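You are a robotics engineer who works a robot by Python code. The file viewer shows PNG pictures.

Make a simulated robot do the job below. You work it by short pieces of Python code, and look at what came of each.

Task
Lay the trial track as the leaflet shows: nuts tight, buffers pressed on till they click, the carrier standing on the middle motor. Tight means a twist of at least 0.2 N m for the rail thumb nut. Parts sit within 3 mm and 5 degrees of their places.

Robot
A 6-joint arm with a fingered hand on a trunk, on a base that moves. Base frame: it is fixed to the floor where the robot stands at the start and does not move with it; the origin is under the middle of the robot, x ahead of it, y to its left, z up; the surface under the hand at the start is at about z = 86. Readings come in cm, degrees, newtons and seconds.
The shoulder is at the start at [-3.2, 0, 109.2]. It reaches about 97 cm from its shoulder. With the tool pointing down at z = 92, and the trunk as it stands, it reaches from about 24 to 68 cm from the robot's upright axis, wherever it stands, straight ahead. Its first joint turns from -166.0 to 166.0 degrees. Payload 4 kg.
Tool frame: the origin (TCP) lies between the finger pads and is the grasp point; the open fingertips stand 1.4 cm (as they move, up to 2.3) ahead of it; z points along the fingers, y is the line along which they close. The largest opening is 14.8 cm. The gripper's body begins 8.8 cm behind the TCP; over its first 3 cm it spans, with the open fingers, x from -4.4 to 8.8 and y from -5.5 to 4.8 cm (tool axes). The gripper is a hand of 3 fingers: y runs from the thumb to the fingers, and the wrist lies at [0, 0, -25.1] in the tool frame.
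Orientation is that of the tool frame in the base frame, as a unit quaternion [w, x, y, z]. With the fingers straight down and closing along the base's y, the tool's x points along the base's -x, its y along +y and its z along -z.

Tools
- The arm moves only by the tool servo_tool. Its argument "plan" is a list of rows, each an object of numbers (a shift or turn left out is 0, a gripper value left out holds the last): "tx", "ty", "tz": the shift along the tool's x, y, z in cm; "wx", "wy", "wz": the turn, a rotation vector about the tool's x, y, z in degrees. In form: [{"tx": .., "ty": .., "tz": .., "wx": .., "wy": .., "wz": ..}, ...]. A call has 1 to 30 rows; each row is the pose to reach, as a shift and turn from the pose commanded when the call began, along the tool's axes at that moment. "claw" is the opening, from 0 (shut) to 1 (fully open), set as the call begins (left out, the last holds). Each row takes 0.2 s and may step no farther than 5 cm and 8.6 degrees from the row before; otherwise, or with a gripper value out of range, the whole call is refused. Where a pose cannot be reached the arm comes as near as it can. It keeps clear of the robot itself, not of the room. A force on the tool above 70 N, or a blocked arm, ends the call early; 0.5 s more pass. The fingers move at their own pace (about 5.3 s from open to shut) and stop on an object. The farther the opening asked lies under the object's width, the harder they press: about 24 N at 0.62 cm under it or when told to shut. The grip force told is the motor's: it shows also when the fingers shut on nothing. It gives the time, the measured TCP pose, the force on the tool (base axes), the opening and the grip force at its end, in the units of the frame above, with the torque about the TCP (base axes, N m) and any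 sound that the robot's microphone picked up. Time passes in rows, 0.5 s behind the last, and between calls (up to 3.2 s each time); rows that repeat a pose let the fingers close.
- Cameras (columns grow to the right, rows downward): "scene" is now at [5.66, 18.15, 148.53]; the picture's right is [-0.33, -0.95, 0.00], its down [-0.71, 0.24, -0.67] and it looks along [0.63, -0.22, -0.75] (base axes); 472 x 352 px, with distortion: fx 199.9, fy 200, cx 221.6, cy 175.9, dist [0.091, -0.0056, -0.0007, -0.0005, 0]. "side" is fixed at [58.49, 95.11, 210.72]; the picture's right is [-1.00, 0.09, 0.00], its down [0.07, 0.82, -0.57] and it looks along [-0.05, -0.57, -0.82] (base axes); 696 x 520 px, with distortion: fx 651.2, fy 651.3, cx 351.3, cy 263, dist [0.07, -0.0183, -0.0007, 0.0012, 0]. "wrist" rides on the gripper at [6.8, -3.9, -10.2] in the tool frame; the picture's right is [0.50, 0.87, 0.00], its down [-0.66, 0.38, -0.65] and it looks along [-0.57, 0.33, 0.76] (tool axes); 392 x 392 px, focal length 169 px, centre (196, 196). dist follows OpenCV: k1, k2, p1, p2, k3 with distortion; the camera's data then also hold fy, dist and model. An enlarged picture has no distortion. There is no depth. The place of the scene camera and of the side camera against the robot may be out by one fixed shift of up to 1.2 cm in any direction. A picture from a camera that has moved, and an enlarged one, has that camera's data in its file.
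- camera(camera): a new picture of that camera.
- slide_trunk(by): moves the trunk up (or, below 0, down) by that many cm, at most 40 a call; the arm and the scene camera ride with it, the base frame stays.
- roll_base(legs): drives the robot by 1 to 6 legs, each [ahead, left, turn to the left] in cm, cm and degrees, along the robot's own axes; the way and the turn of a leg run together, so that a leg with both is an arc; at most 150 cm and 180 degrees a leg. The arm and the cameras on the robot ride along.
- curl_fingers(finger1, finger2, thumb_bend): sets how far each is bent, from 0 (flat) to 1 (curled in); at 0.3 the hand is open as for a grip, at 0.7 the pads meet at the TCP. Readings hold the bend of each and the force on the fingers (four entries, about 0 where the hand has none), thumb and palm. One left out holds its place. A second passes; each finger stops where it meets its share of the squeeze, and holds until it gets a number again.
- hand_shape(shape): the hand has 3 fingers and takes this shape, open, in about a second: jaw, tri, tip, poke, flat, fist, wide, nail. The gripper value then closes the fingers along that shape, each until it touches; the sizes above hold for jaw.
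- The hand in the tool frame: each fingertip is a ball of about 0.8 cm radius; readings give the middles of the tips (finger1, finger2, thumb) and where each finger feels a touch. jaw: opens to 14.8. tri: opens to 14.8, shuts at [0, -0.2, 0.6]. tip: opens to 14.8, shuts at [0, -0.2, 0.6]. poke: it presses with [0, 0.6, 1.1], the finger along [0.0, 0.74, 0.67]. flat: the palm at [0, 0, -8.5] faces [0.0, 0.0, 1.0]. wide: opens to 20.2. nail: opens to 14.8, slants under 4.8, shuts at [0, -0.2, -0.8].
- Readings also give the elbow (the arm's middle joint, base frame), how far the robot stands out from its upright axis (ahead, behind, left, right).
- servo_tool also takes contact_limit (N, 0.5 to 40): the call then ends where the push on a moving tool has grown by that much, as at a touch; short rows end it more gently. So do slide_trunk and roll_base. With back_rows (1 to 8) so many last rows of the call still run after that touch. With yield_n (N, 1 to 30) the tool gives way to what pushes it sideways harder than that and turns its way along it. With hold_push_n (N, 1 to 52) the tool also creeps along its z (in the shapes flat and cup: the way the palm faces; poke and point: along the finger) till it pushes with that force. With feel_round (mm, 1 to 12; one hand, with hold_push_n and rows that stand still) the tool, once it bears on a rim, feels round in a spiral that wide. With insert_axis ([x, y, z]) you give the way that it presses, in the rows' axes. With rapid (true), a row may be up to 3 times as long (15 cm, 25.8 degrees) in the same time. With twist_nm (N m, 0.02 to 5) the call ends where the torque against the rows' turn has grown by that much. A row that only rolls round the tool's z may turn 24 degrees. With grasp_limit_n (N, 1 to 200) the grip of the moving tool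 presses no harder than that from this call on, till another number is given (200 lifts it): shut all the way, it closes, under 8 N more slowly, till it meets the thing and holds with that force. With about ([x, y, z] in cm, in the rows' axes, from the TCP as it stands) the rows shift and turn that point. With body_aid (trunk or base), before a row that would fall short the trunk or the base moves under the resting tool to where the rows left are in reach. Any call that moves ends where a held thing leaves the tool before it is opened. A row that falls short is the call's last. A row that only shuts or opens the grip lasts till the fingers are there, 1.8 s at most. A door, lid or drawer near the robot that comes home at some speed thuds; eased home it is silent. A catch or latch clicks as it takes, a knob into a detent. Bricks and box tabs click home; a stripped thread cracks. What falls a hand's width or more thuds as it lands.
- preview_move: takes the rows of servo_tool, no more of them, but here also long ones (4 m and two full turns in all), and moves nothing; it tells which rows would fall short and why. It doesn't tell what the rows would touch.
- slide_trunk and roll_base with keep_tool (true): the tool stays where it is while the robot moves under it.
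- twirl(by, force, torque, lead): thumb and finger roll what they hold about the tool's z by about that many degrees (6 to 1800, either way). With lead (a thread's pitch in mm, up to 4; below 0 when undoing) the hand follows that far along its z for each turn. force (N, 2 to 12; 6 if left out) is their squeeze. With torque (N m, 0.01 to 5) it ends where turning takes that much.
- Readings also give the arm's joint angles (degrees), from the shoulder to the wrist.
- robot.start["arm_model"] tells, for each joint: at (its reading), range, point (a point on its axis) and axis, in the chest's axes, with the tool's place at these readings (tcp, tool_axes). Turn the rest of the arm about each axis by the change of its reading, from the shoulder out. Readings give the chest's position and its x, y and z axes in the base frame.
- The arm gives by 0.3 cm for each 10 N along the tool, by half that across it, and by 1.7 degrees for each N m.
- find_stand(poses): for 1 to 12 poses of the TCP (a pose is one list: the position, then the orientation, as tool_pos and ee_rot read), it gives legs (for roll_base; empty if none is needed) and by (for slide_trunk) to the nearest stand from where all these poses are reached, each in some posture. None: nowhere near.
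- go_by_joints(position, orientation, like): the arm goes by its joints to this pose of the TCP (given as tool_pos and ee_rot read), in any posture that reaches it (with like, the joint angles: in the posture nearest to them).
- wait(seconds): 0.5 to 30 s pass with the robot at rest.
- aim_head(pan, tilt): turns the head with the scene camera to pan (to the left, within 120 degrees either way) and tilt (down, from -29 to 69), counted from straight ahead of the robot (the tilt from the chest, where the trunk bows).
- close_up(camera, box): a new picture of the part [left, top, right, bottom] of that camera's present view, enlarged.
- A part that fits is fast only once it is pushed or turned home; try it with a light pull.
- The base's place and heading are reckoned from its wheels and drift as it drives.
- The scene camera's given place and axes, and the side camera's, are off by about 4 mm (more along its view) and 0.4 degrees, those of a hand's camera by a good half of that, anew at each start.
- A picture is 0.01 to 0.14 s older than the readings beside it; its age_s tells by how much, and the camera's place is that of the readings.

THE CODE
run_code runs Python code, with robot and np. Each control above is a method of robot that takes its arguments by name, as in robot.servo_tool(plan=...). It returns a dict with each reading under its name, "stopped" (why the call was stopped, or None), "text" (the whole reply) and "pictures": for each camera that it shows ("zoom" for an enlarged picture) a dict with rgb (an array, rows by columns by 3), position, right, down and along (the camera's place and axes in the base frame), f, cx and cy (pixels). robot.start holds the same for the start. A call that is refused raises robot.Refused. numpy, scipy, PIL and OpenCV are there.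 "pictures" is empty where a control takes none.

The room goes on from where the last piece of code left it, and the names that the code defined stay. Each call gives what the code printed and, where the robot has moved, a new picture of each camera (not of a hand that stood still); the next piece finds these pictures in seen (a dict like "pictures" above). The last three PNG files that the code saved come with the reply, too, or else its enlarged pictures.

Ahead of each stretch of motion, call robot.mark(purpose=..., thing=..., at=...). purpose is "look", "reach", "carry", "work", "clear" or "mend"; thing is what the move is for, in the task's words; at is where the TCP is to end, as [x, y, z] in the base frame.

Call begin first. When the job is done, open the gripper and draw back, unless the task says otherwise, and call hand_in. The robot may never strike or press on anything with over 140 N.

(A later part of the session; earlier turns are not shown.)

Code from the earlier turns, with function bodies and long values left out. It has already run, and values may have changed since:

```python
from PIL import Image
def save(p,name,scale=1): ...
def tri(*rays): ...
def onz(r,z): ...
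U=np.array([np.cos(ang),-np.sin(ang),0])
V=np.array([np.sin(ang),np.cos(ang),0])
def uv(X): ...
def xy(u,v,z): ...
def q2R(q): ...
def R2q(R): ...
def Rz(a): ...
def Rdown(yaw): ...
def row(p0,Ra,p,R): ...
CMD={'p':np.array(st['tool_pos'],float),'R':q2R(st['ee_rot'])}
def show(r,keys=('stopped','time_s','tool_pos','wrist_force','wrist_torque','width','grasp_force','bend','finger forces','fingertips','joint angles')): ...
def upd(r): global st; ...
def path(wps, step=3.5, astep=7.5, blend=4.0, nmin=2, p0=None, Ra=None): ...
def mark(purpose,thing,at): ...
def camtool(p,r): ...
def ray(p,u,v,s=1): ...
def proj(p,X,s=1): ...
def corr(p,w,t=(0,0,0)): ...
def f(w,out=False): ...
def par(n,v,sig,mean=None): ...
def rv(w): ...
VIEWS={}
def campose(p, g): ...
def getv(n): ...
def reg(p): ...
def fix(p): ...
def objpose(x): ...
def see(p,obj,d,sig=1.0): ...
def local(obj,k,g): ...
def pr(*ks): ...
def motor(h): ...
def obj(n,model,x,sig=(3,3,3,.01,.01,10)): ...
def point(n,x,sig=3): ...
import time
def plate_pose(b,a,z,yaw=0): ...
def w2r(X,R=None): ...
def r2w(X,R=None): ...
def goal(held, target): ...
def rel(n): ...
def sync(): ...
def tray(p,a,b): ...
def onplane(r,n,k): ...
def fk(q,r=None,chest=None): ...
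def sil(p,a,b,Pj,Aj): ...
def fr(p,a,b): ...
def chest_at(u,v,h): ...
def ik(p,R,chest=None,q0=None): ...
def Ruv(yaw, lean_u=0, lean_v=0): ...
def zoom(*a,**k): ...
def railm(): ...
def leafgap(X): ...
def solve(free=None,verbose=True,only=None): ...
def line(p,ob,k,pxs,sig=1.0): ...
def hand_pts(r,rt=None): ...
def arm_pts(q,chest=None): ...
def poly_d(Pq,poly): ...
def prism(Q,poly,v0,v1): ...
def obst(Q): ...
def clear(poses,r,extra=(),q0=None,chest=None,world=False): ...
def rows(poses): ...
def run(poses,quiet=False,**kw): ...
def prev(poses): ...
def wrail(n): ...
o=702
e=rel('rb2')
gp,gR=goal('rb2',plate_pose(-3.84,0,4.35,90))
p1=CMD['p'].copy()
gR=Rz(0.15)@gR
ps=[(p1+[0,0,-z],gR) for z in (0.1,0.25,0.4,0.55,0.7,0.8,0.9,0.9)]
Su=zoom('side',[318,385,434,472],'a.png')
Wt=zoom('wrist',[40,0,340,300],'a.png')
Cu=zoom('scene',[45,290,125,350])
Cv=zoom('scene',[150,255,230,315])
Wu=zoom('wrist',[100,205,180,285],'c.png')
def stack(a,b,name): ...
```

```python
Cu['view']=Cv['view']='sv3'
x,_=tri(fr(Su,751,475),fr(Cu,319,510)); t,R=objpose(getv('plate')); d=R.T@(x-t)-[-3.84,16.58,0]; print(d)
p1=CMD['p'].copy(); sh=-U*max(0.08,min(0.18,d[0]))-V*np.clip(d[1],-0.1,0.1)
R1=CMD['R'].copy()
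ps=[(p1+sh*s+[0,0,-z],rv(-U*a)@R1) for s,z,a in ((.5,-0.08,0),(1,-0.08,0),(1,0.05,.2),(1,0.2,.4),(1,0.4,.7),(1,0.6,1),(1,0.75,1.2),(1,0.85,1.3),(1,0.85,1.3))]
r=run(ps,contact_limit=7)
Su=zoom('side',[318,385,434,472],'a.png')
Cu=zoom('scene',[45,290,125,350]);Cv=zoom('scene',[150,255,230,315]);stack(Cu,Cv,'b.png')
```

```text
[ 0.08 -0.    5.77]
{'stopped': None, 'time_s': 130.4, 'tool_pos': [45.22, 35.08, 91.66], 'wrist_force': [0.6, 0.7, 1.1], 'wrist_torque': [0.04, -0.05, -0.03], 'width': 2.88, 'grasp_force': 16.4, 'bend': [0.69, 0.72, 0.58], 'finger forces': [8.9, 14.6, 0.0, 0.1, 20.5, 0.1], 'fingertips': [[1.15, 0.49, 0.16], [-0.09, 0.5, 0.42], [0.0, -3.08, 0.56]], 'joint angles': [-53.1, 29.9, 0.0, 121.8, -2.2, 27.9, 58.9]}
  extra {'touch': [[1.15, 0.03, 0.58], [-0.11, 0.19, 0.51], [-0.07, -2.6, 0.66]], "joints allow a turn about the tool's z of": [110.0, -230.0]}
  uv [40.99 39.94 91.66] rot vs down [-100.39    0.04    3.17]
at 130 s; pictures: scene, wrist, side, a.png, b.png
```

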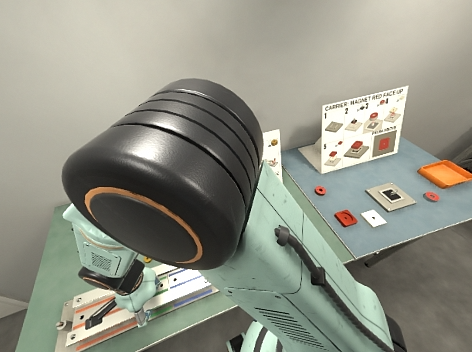

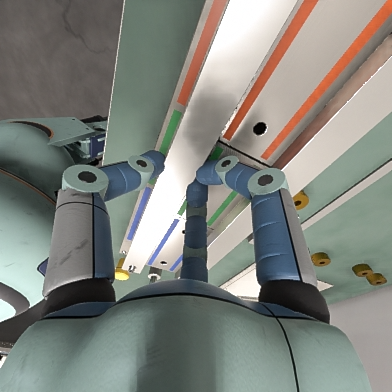

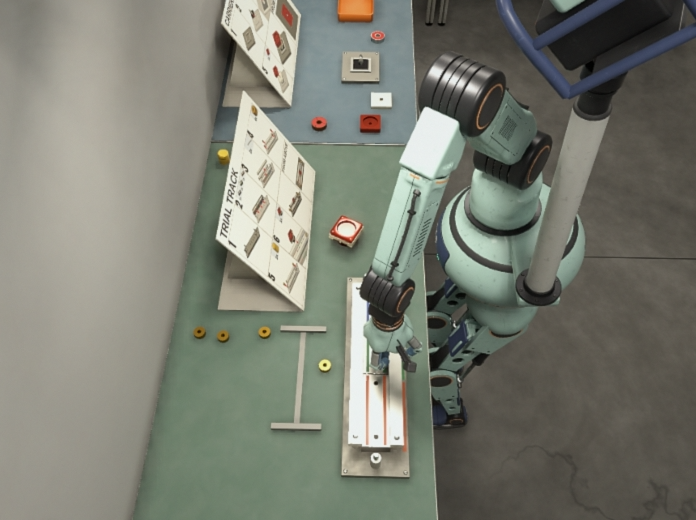

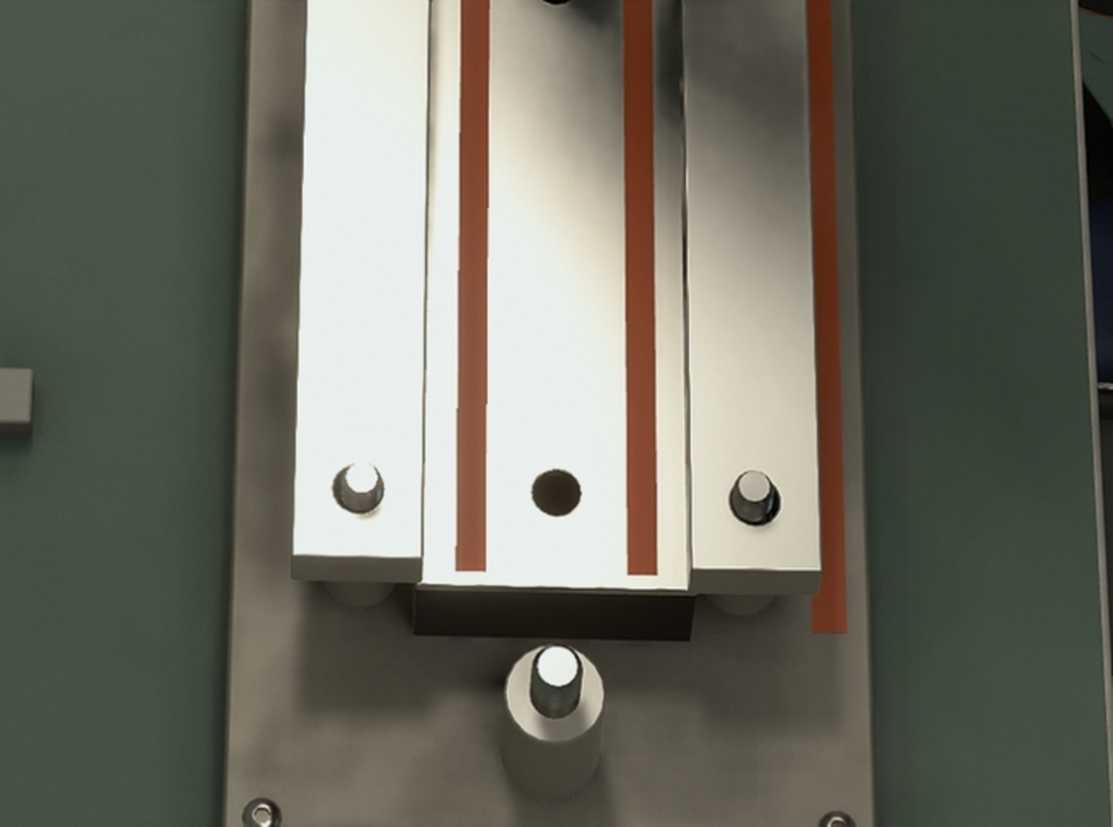

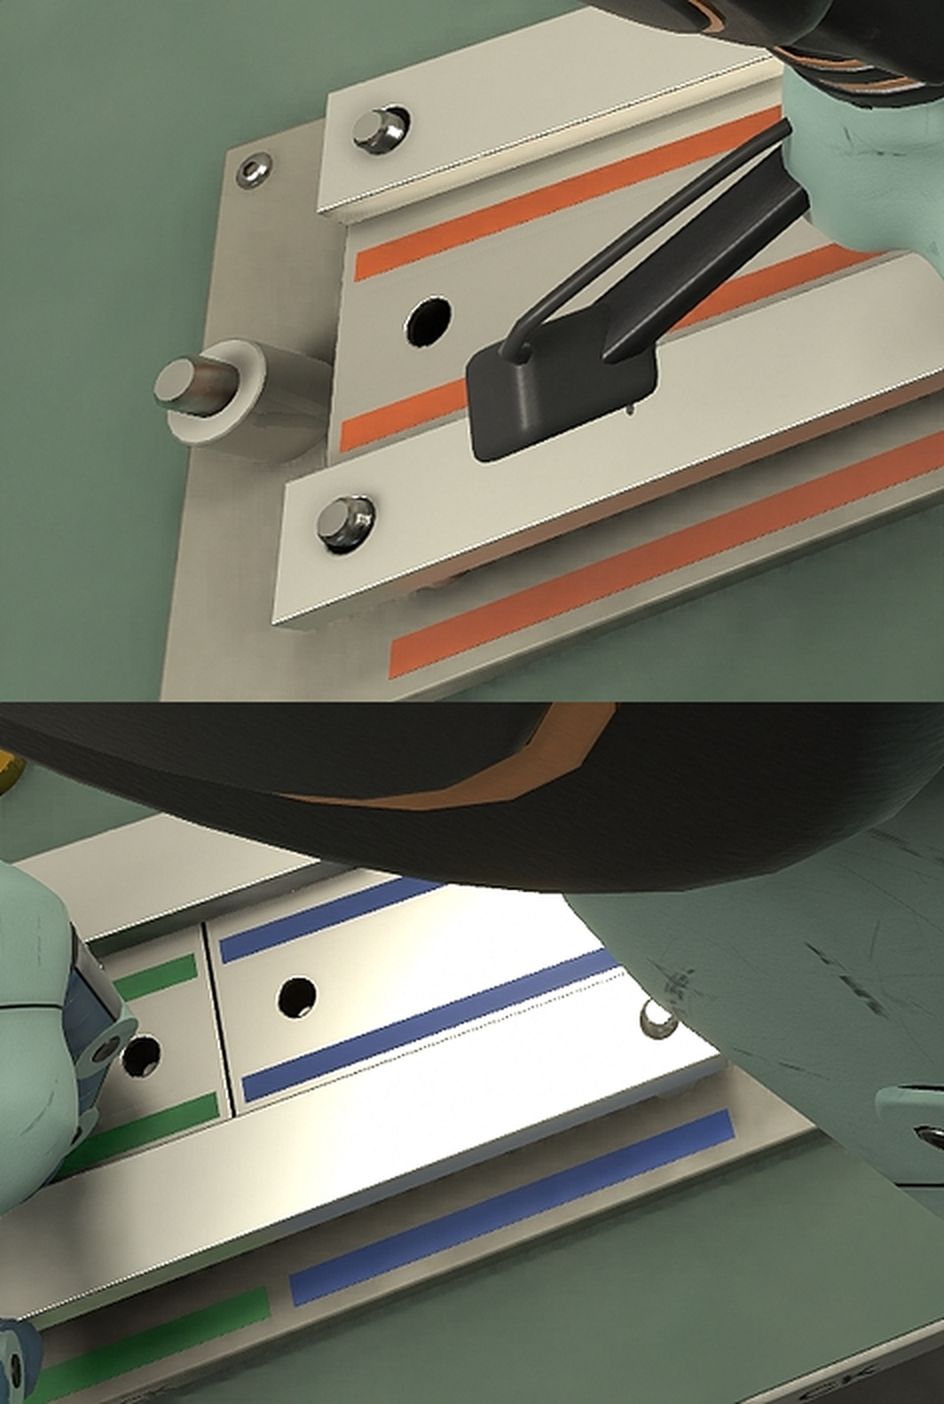

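```python
p1=CMD['p'].copy(); R1=CMD['R'].copy()
mark('clear','second rail',p1+[0,0,0.6])
r=run([(p1+[0,0,z],R1) for z in (0.05,0.1,0.25,0.45,0.6,0.7)],claw=0.46); sync()
assert max(r['finger forces'])<2
n4=w2r(objpose(getv('n4'))[0])
mark('reach','thumb nut',np.r_[n4[:2],87.6])
r=run(path([(CMD['p']+[0,0,4],Ruv(-92)),(np.r_[n4[:2],96.5],Ruv(-90))],step=3,blend=2.5))
Ct=zoom('scene',[40,218,220,352],'c.png')
r=upd(robot.roll_base(legs=[[-2.8,33.0,0]],keep_tool=True)); print(r['text']); CMD['R']=q2R(r['ee_rot']); sync()
print(uv(list(r['robot x, y, heading'][:2])+[0]))
par('stand2',getv('stand1'),[1.5,1.5,1.5]); STAND='stand2'
Wa2=zoom('wrist',[0,0,300,300],'a.png')
Ca2=zoom('scene',[130,190,350,352],'b.png')
```

```text
{'stopped': None, 'time_s': 133.4, 'tool_pos': [45.29, 35.06, 92.17], 'wrist_force': [0.2, 1.3, -0.3], 'wrist_torque': [0.01, 0.0, 0.0], 'width': 6.91, 'grasp_force': 0.0, 'bend': [0.51, 0.52, 0.51], 'finger forces': [0.0, 0.0, 0.1, 0.0, 0.1, 0.0], 'fingertips': [[3.74, 2.14, 0.58], [-3.63, 2.08, 0.58], [-0.02, -4.17, 0.56]], 'joint angles': [-53.1, 29.2, 0.0, 121.8, -2.2, 28.7, 58.8]}
  extra {"joints allow a turn about the tool's z of": [110.0, -230.0]}
  uv [41.06 39.93 92.17] rot vs down [-100.39    0.04    3.17]
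{'stopped': None, 'time_s': 135.2, 'tool_pos': [58.33, 33.76, 96.7], 'wrist_force': [-0.4, 0.2, 0.0], 'wrist_torque': [0.0, -0.01, 0.03], 'width': 6.87, 'grasp_force': 0.0, 'bend': [0.51, 0.52, 0.51], 'finger forces': [0.0, 0.0, 0.0, 0.0, 0.0, 0.1], 'fingertips': [[3.76, 2.11, 0.58], [-3.63, 2.08, 0.58], [-0.02, -4.17, 0.56]], 'joint angles': [-42.5, 31.4, 0.0, 104.8, -4.3, 41.0, 45.5]}
  extra {"joints allow a turn about the tool's z of": [120.0, -210.0]}
  uv [54.17 40.1  96.7 ] rot vs down [-96.49  -0.14   0.33]
time_s: 142.2
tool_pos: [58.1, 33.51, 96.58]
ee_rot: [0.0, 0.749, 0.663, -0.001]
wrist_force: [0.4, 0.3, 0.6]
wrist_torque: [-0.01, 0.03, 0.01]
width: 6.87
grasp_force: 0.0
shape: jaw
bend: [0.51, 0.52, 0.51]
finger forces: [0.0, 0.0, 0.0, 0.0, 0.0, 0.0]
fingertips: [[3.76, 2.11, 0.58], [-3.63, 2.08, 0.58], [-0.02, -4.17, 0.56]]
joint angles: [-0.6, 19.7, 0.0, 125.2, -0.3, 30.9, 0.7]
elbow: [37.26, 35.64, 149.19]
trunk travel left (down, up): [-31.3, 0.3]
robot x, y, heading: [19.96, 38.06, -7.1]
stands out: [43.7, 26.0, 35.5, 26.0]
chest position: [15.88, 38.27, 116.87]
chest axes: [[0.9899, -0.1208, -0.0743], [0.1212, 0.9926, -0.0002], [0.0738, -0.0089, 0.9972]]
head pan, tilt: [-19.0, 48.2]
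[15.56 40.06  0.  ]
at 142 s; pictures: scene, wrist, side, c.png, a.png, b.png
```

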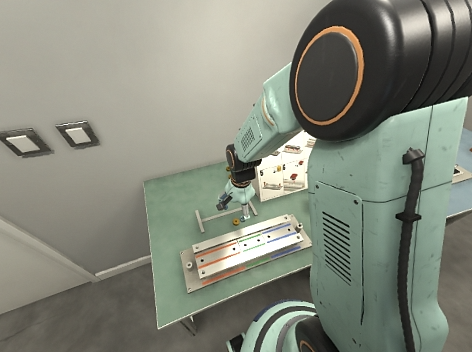

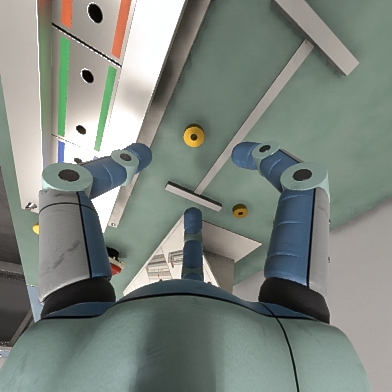

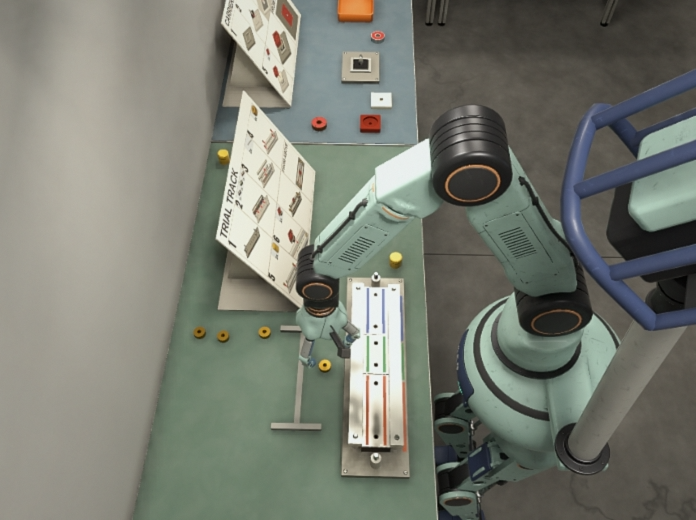

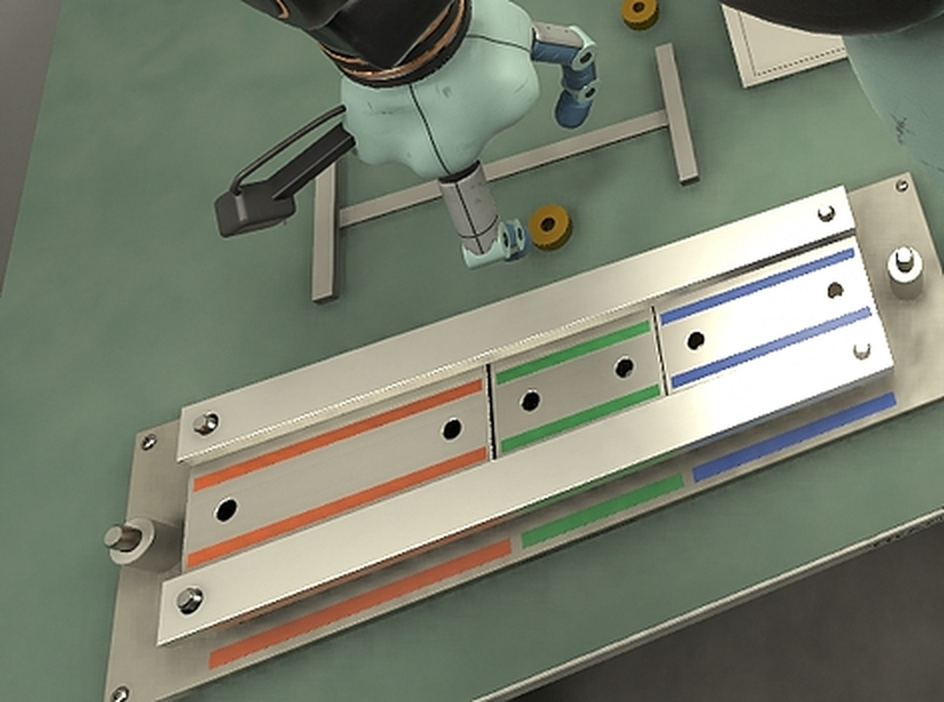

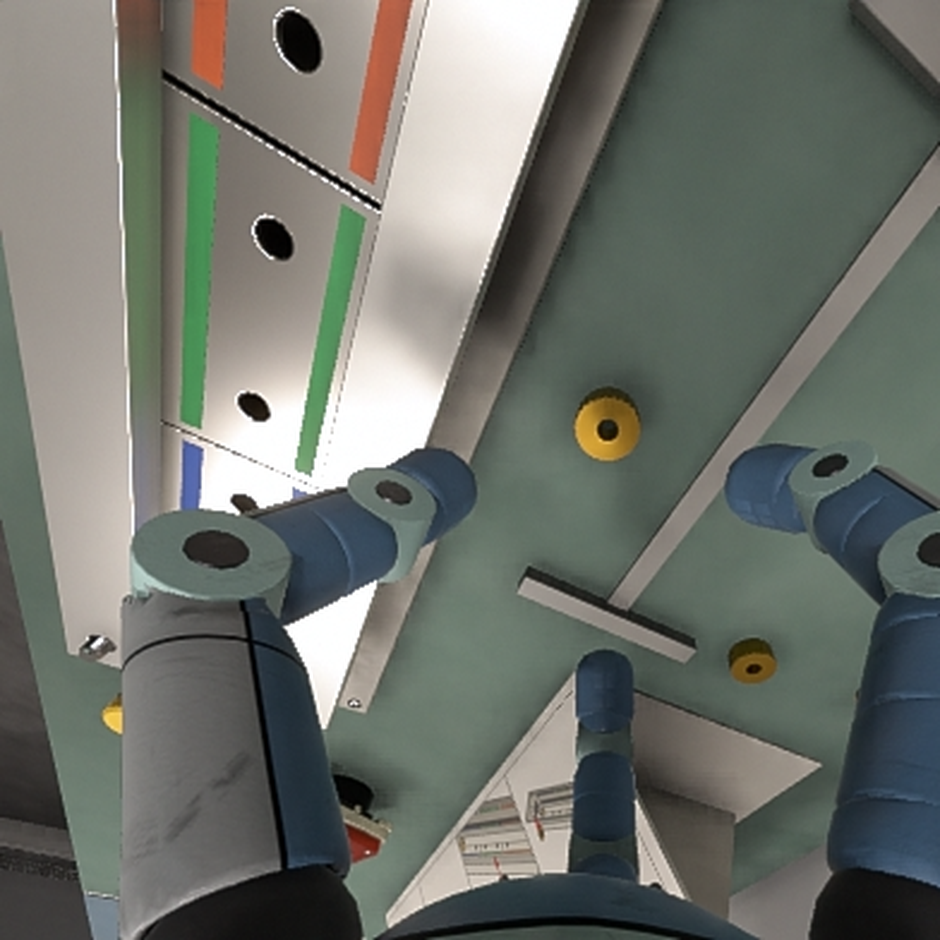

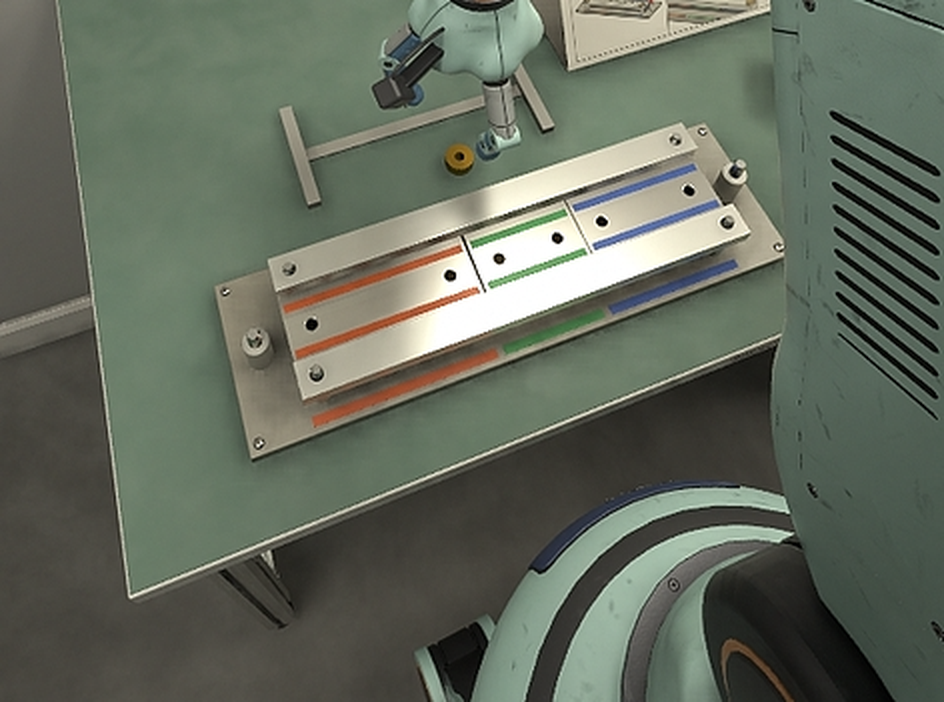

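```python
see(Wa2,'or3',{'h2':(299,41),'s4':(192,73),'s3':(222,91),'s2':(349,170),'s1':(373,185)})
see(Wa2,'gr2',{'h1':(273,238),'h2':(254,406),'s8':(191,111),'s7':(219,128),'s6':(343,204),'s5':(366,218),'s4':(181,422),'s3':(202,430),'s2':(295,468),'s1':(312,475)})
see(Wa2,'n4',{'o':(607,429)});see(Wa2,'n3',{'o':(753,669)});see(Wa2,'plate',{'wfR':(354,703),'cfR':(365,713)})
par('sv4',getv('sv3'),[.15]*3+[.15]*3); Ca2['view']='sv4'
see(Ca2,'plate',{'wfR':(702,131),'wfL':(225,291),'wnL':(258,442),'wnR':(779,246)});see(Ca2,'or3',{'h1':(311,324),'h2':(450,275)});see(Ca2,'gr2',{'h1':(499,258),'h2':(557,237)});see(Ca2,'bl2',{'h1':(601,221),'h2':(689,190)});see(Ca2,'n4',{'o':(459,156)})
t0=time.time()
solve(free=['wrist','stand1','stand2','sv4','plate','or3','gr2','bl2','or0','gr0','bl0','or1','or2','gr1','bl1','ra1','ra2','rb1','rb2','ra0','n1','n2','n3','n4','side','scene','sv1','sv2','sv3']+list(VIEWS.values())); print(time.time()-t0)
pr('wrist','stand1','stand2','plate','n4','n1',Wa2['view'],'view20')
```

```text
rms 0.747011546228685 n 673
  big wrist view7 gr1 c1 [-3.05  1.49]
  big wrist view7 plate bL [-3.68  4.61]
  big scene sv2 plate snL [ 3.27 -1.84]
  big scene sv3 rb1 ('c2', 'c3') [-4.08  0.  ]
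  big scene sv3 rb2 c2 [0.64 3.34]
39.3318088054657
wrist [  7.09  -3.69 -10.57  -0.18  -0.01   0.2 ] +- [0.02 0.02 0.02 0.04 0.04 0.04]
stand1 [-0.1   0.16  0.11] +- [0.03 0.03 0.04]
stand2 [0.06 0.33 0.47] +- [0.06 0.06 0.1 ]
plate [43.45 40.51 87.12 -0.01  0.    0.15] +- [0.02 0.02 0.03 0.01 0.01 0.04]
n4 [54.07 40.3  87.13  0.   -0.   -0.  ] +- [0.03 0.03 0.04 0.   0.   0.  ]
n1 [81.6  33.03 87.18 -0.   -0.    0.  ] +- [0.04 0.05 0.06 0.   0.   0.  ]
view22 [ 0.01 -0.   -0.01 -0.01 -0.01 -0.03] +- [0.04 0.04 0.03 0.07 0.07 0.08]
view20 [ 0.06 -0.1   0.07 -0.07  0.    0.01] +- [0.03 0.04 0.03 0.07 0.06 0.04]
at 142 s; pictures: none, as the robot has not moved
```

```python
n4=w2r(objpose(getv('n4'))[0]); Rg=Ruv(-30.5)
mark('reach','thumb nut',np.r_[n4[:2],87.55])
r=upd(robot.hand_shape(shape='tip')); show(r)
ps=path([(np.r_[n4[:2],91.0],Rg)],step=0.7,astep=6.5); print(len(ps))
r=run(ps,claw=0.30); sync()
Wb2=zoom('wrist',[120,90,270,240],'a.png')
Sb2=zoom('side',[270,310,386,397],'b.png')
```

```text
{'stopped': None, 'time_s': 143.1, 'tool_pos': [58.07, 33.48, 96.58], 'wrist_force': [0.2, 0.9, -0.2], 'wrist_torque': [-0.05, 0.02, 0.0], 'width': 14.13, 'grasp_force': 0.0, 'bend': [0.31, 0.3, 0.32], 'finger forces': [0.1, 0.0, 0.1, 0.0, 0.0, 0.1], 'fingertips': [[6.98, 4.0, 0.73], [-7.04, 4.06, 0.64], [0.0, -8.01, 0.62]], 'joint angles': [-0.6, 19.7, 0.0, 125.2, -0.3, 30.9, 0.7]}
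  uv [53.94 39.79 96.58] rot vs down [-96.97  -0.08   0.09]
12
{'stopped': None, 'time_s': 146.1, 'tool_pos': [58.19, 33.52, 90.99], 'wrist_force': [-0.5, 0.3, 0.1], 'wrist_torque': [-0.04, 0.01, 0.0], 'width': 4.43, 'grasp_force': 0.0, 'bend': [0.58, 0.58, 0.58], 'finger forces': [0.1, 0.1, 0.0, 0.0, 0.0, 0.0], 'fingertips': [[2.64, 1.56, 0.63], [-2.57, 1.46, 0.62], [0.04, -2.94, 0.64]], 'joint angles': [-0.6, 27.5, 0.0, 125.7, -0.5, 22.8, -59.1]}
  extra {"joints allow a turn about the tool's z of": [230.0, -110.0]}
  uv [54.06 39.84 90.99] rot vs down [-36.83  -0.15   0.29]
at 146 s; pictures: scene, wrist, side, a.png, b.png
```

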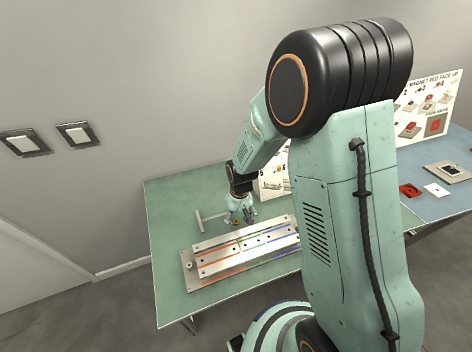

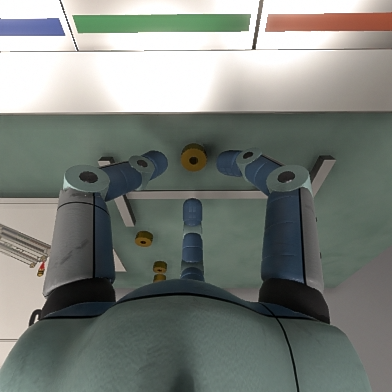

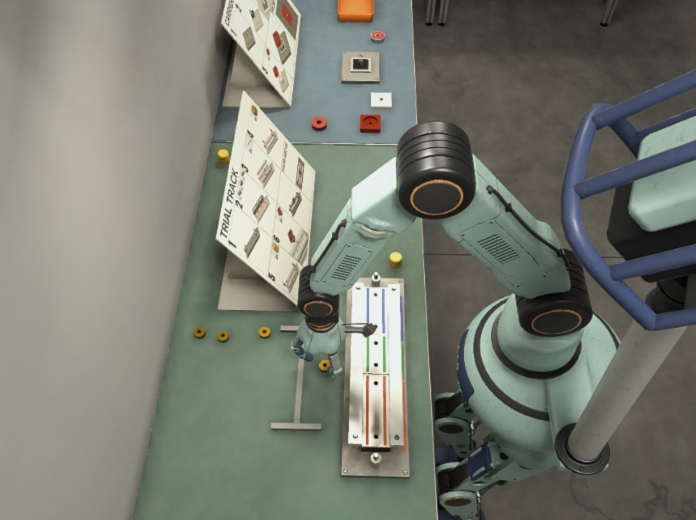

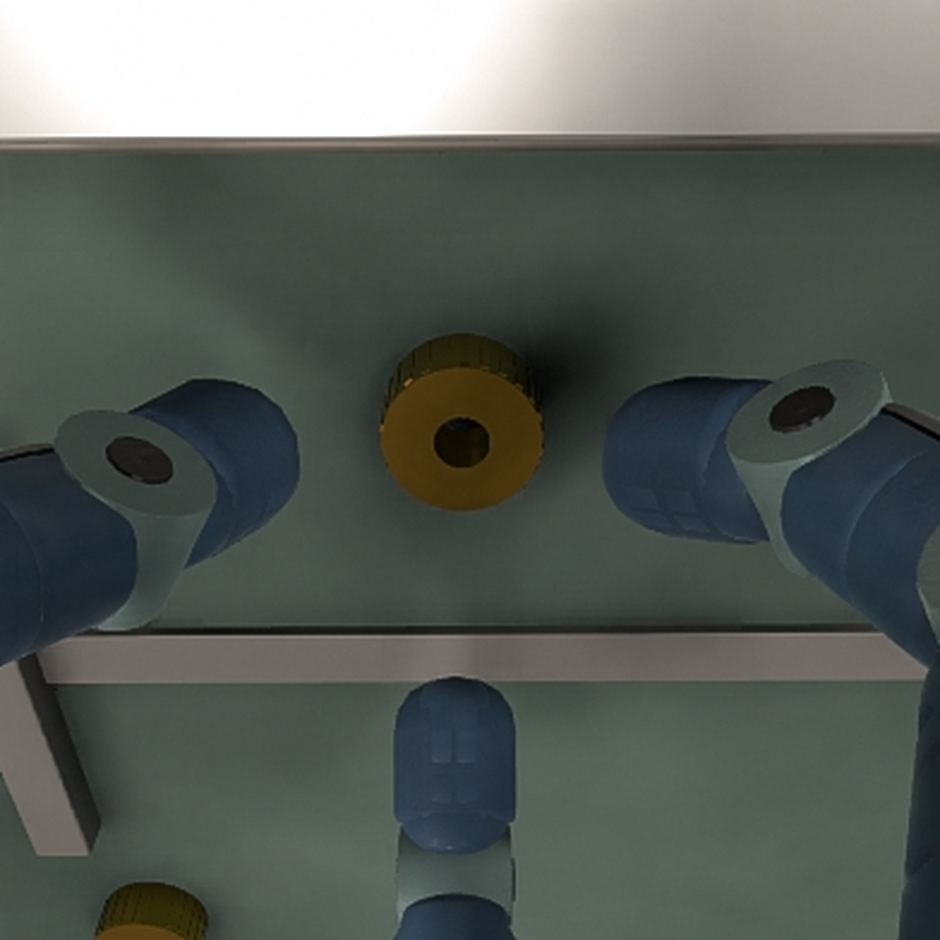

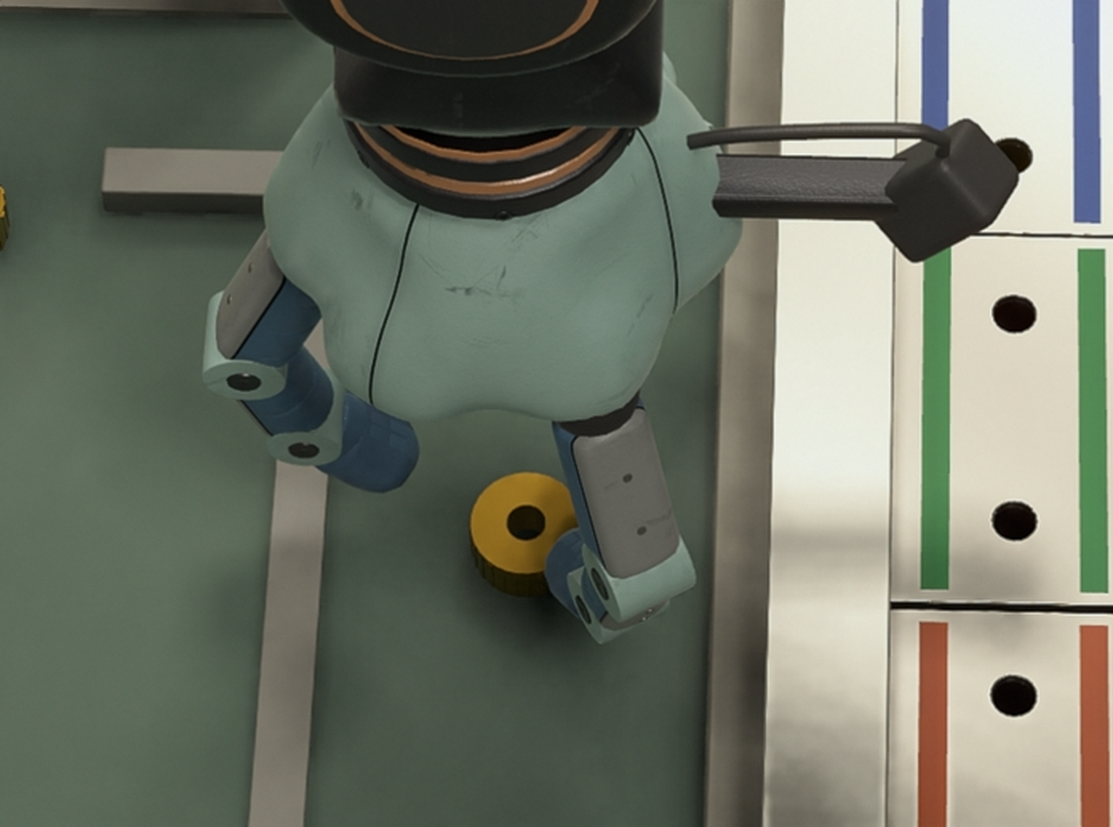

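```python
x=w2r(onz(fr(Wb2,462,443),87.17)); print(x-CMD['p'], np.linalg.norm(onz(fr(Wb2,381,440),87.17)-onz(fr(Wb2,543,440),87.17)),np.linalg.norm(onz(fr(Wb2,434,443),87.17)-onz(fr(Wb2,490,443),87.17)))
def pick_round(x,Rg,thing,z=87.56,force=8):
    pg=np.r_[x[:2],z]; mark('reach',thing,pg)
    r=run(path([(pg+[0,0,1.0],Rg),(pg,Rg)],step=0.8,blend=0.5),contact_limit=4)
    if r['tool_pos'][2]>z+0.25: print('HIGH'); return None
    r=run([(CMD['p'],CMD['R'])]*2,claw=0.0,grasp_limit_n=force); return r
r=pick_round(x,Rg,'thumb nut')
Wb2=zoom('wrist',[140,120,250,230],'a.png')
Sb2=zoom('side',[270,310,386,397],'b.png')
```

```text
[ 0.02  0.13 -3.82] 2.4635855206161175 0.8533684297470608
{'stopped': None, 'time_s': 148.2, 'tool_pos': [58.3, 33.75, 87.48], 'wrist_force': [0.2, 0.8, 1.5], 'wrist_torque': [0.0, -0.04, -0.01], 'width': 4.43, 'grasp_force': 0.1, 'bend': [0.58, 0.58, 0.58], 'finger forces': [0.1, 1.6, 0.0, 0.0, 0.0, 0.0], 'fingertips': [[2.64, 1.56, 0.63], [-2.57, 1.46, 0.62], [0.04, -2.94, 0.64]], 'joint angles': [-0.8, 32.6, 0.0, 125.2, -0.6, 18.1, -58.7]}
  extra {'touch': [None, [-2.49, 1.54, 1.5], None], "joints allow a turn about the tool's z of": [230.0, -110.0]}
  uv [54.14 40.09 87.48] rot vs down [-36.83  -0.15   0.29]
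{'stopped': None, 'time_s': 149.9, 'tool_pos': [58.29, 33.75, 87.47], 'wrist_force': [-0.2, 0.0, -0.6], 'wrist_torque': [0.03, -0.01, -0.02], 'width': 2.04, 'grasp_force': 8.3, 'bend': [0.65, 0.65, 0.65], 'finger forces': [7.2, 6.4, 0.0, 0.0, 6.8, 0.0], 'fingertips': [[1.58, 0.96, 0.5], [-1.51, 0.93, 0.53], [0.05, -1.46, 0.48]], 'joint angles': [-0.8, 32.6, 0.0, 125.2, -0.7, 18.1, -58.7]}
  extra {'mean force': [-0.02, -0.03, 0.77], 'touch': [[1.13, 0.71, 0.46], [-0.92, 0.81, 0.54], [0.04, -0.8, 0.59]], "joints allow a turn about the tool's z of": [230.0, -110.0]}
  uv [54.13 40.08 87.47] rot vs down [-36.83  -0.15   0.29]
at 150 s; pictures: scene, wrist, side, a.png, b.png
```

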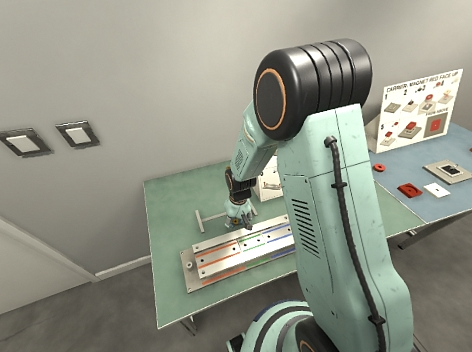

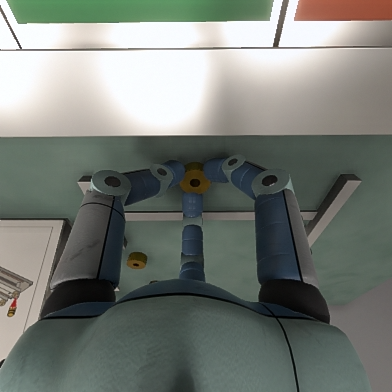

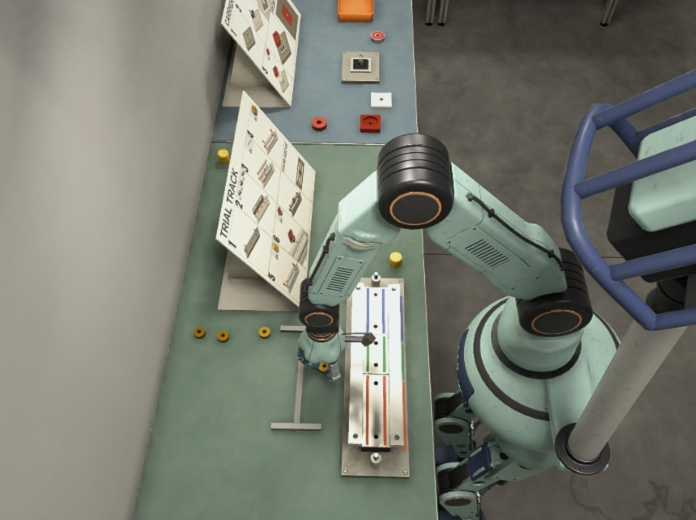

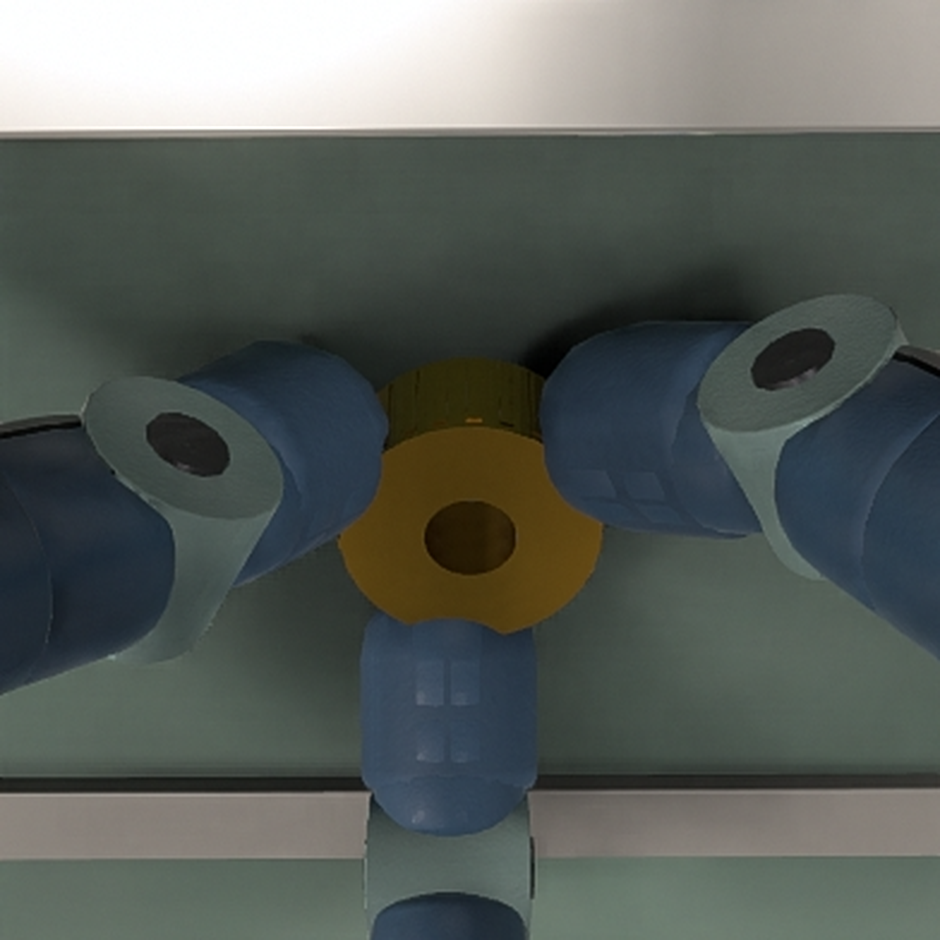

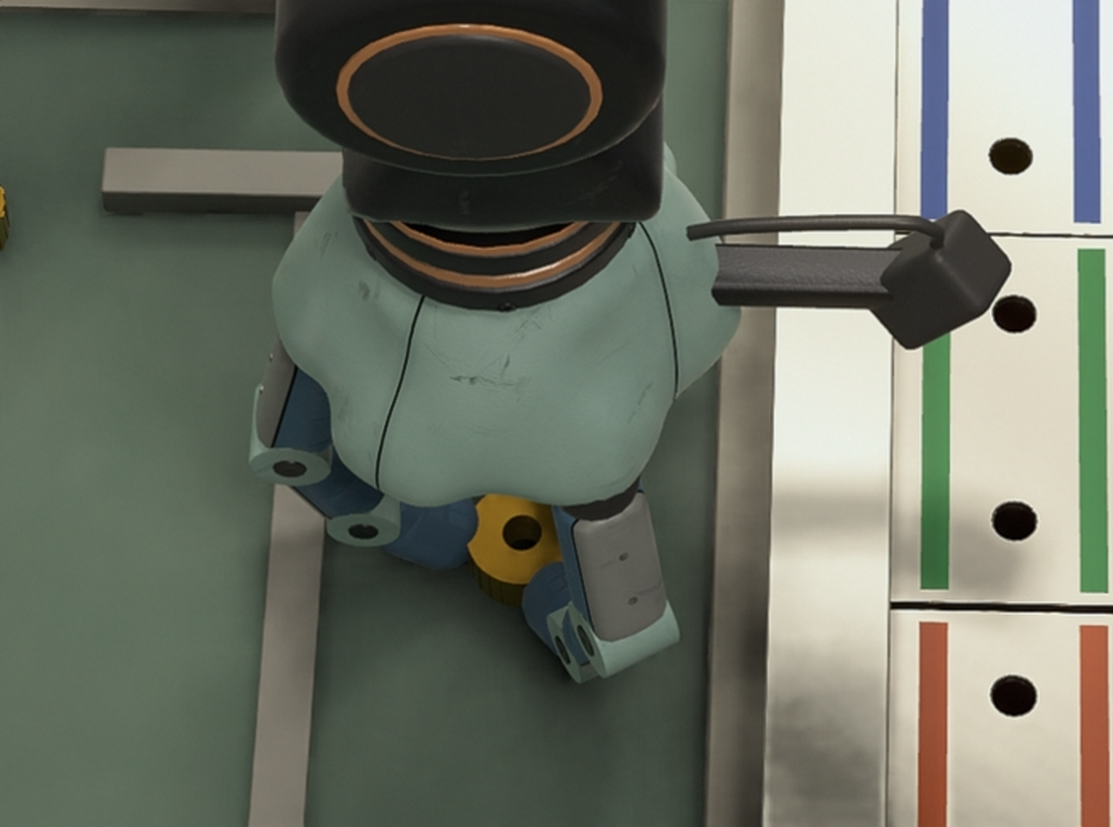

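```python
def stud(k): return plate_pose(*local('plate',k,getv))[0]
def box(cam,X,w):
    p=robot.camera(camera=cam)['pictures'][cam]
    d=np.array(X)-p['position']; x=np.array([d@p['right'],d@p['down']])/(d@p['along']); k=p.get('dist',[0]*5); r2=x@x
    x=x*(1+k[0]*r2+k[1]*r2*r2)*p['f']+[p['cx'],p['cy']]; H,W=p['rgb'].shape[:2]; h=w*H/W
    x=np.clip(x,[w/2,h/2],[W-w/2,H-h/2])
    return [x[0]-w/2,x[1]-h/2,x[0]+w/2,x[1]+h/2]
def look3(X,wb=(130,95,260,225)):
    a=zoom('wrist',list(wb),'a.png'); b=zoom('side',box('side',X,116),'b.png'); c=zoom('scene',box('scene',w2r(X),79),'c.png'); c['view']=SV
    return a,b,c
SV='sv4'
nt=onplane(tray(Wb2,470,538),[0,0,1],0.3); print(nt)
def carry_round(k,nt,thing,zh=97.0,Rp=None,via=()):
    Rp=CMD['R'] if Rp is None else Rp
    s=w2r(stud(k)); po=s-Rp@np.r_[nt[:2],0]; po[2]=zh
    mark('carry',thing,np.r_[po[:2],93.6])
    p1=CMD['p'].copy()
    ps=path([(np.r_[p1[:2],96],CMD['R'])]+list(via)+[(po,Rp)],step=3,blend=3.5)
    t=prev(ps); assert t.startswith('every'),t
    r=run(ps); sync(); return r
carry_round('sfL',nt,'thumb nut')
Wn1,Sn1,Cn1=look3(stud('sfL'))
```

```text
[0.08 0.26 0.3 ]
{'stopped': None, 'time_s': 152.6, 'tool_pos': [53.4, 50.8, 96.88], 'wrist_force': [-0.6, -0.2, 0.2], 'wrist_torque': [0.01, 0.01, 0.0], 'width': 2.04, 'grasp_force': 7.7, 'bend': [0.65, 0.65, 0.65], 'finger forces': [7.3, 6.3, 0.0, 0.0, 6.9, 0.0], 'fingertips': [[1.58, 0.96, 0.5], [-1.51, 0.93, 0.53], [0.05, -1.46, 0.48]], 'joint angles': [-27.7, 16.7, 0.0, 130.5, -3.9, 28.8, -29.1]}
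  extra {'touch': [[1.17, 0.73, 0.44], [-0.89, 0.77, 0.52], [0.1, -0.95, 0.49]], "joints allow a turn about the tool's z of": [200.0, -140.0]}
  uv [47.36 56.48 96.88] rot vs down [-36.94   0.07  -0.14]
at 153 s; pictures: scene, wrist, side, a.png, b.png, c.png
```

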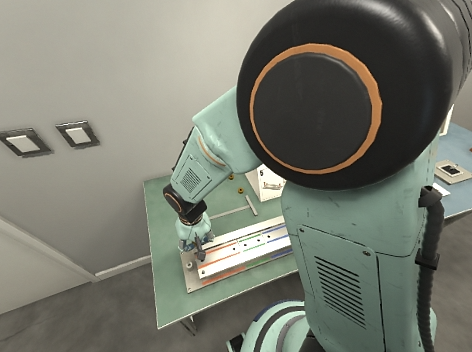

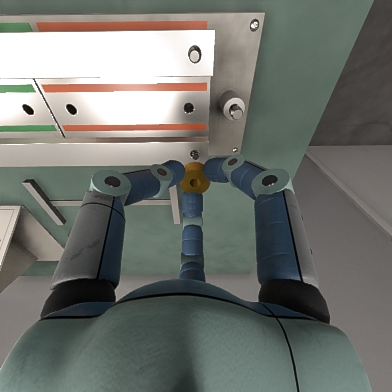

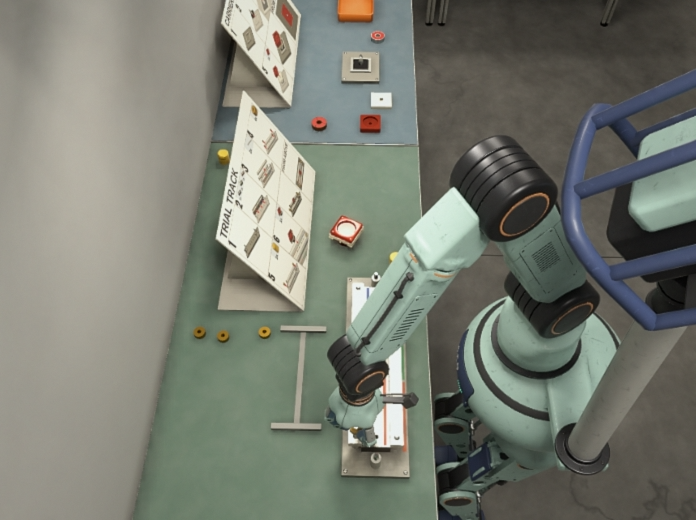

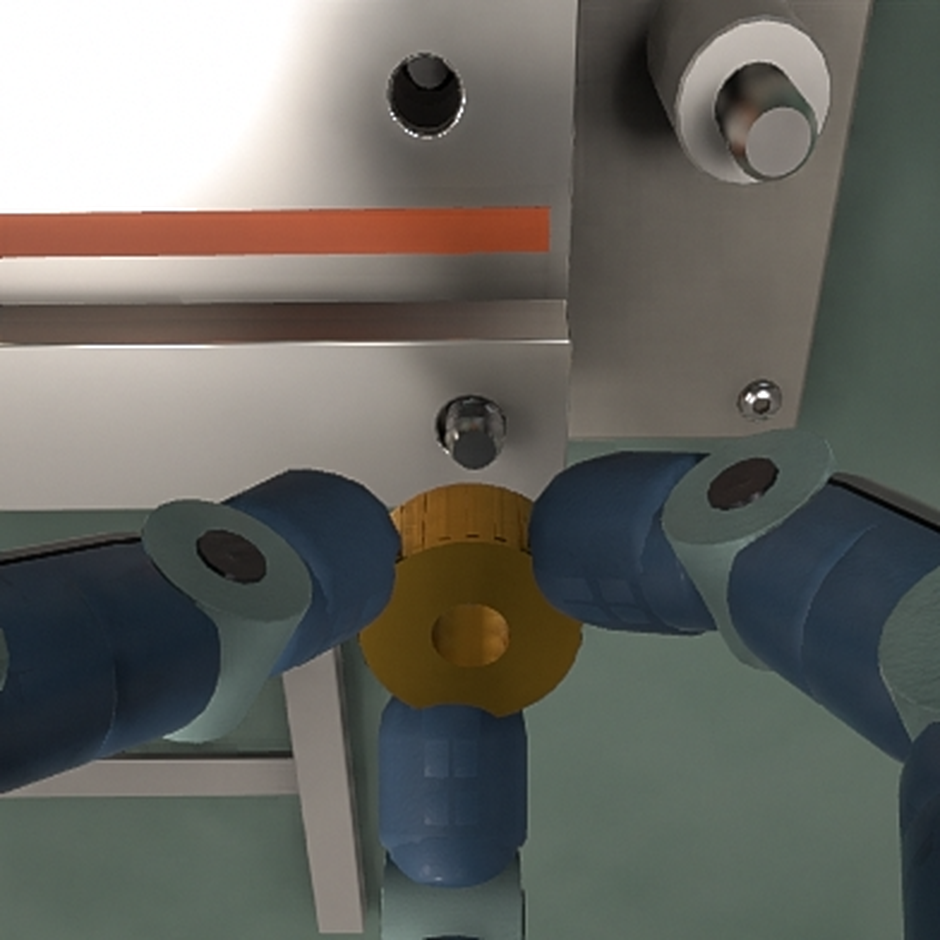

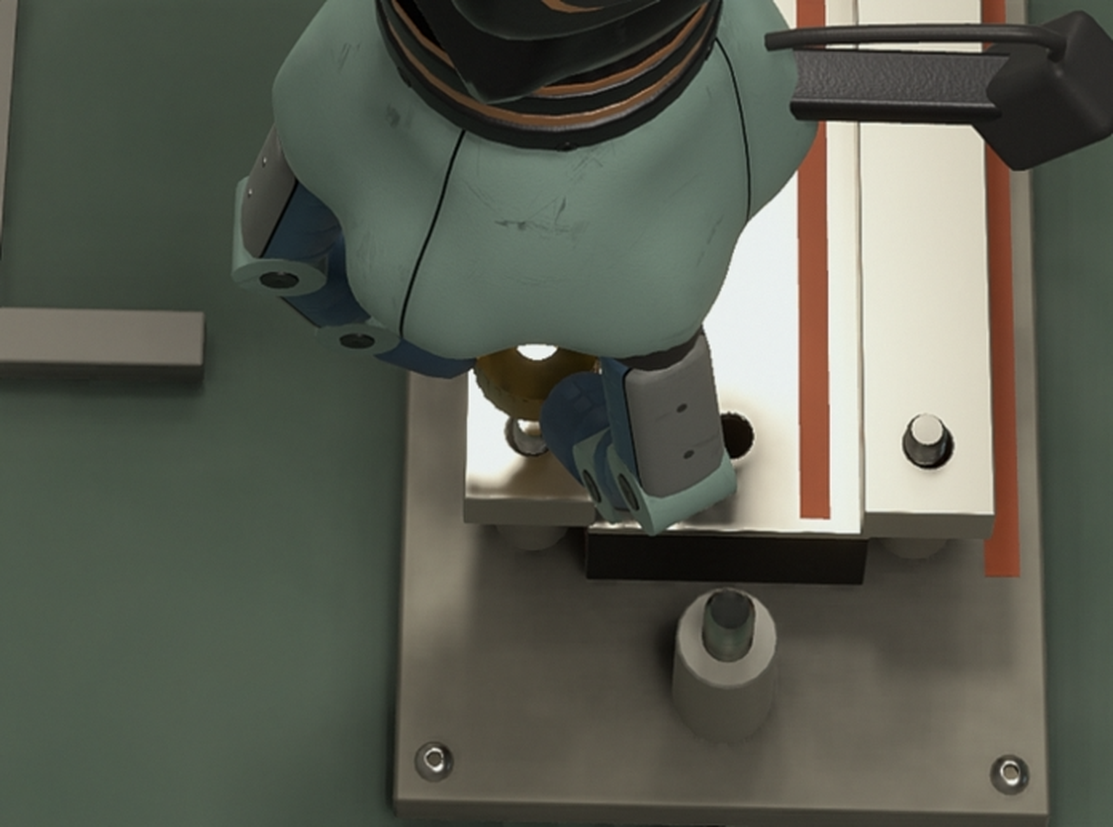

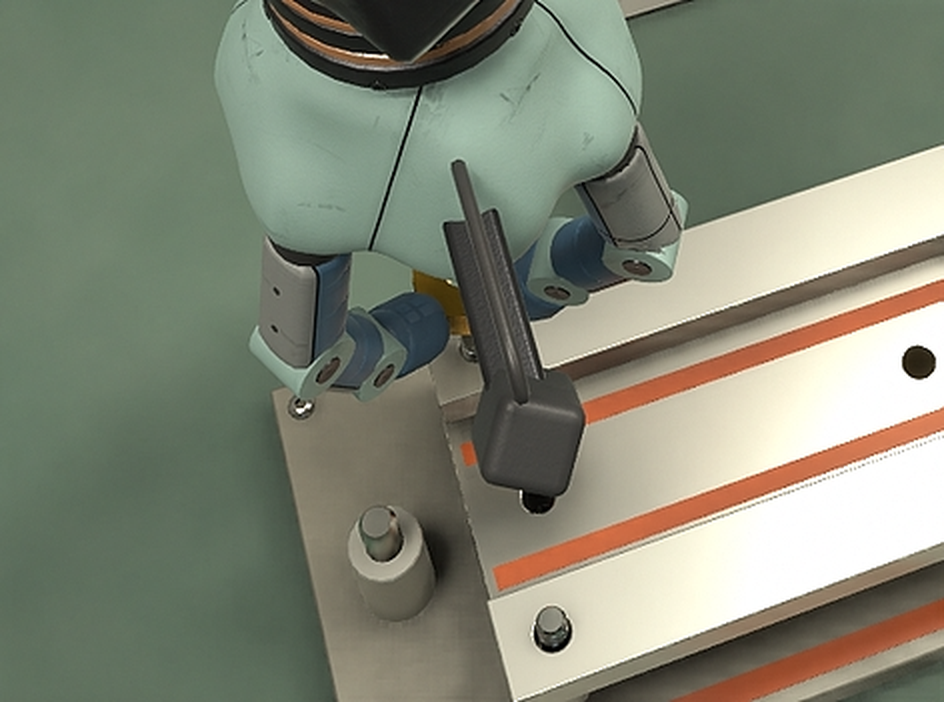

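```python
sx=w2r(onz(fr(Wn1,474,449),stud('sfL')[2])); nt=onplane(tray(Wn1,471,635),[0,0,1],0.3)
print(sx-w2r(stud('sfL')),nt, sx-(CMD['p']+CMD['R']@nt), w2r(onz(fr(Wn1,778,141),stud('bL')[2]))-w2r(stud('bL')))
Image.fromarray(Wu['rgb'][280:340,135:195]).resize((900,900),Image.BICUBIC).save('a.png')
X=stud('snR'); print(proj(fix(Wu),X+V*0.4,1),proj(fix(Wu),X+V*0.4-[0,0,1],1))
```

```text
[0.07 0.06 0.  ] [0.1  0.27 0.3 ] [ 0.03  0.04 -4.29] [0.04 0.03 0.  ]
[159.61 312.82] [171.5 278. ]
at 153 s; pictures: a.png
```

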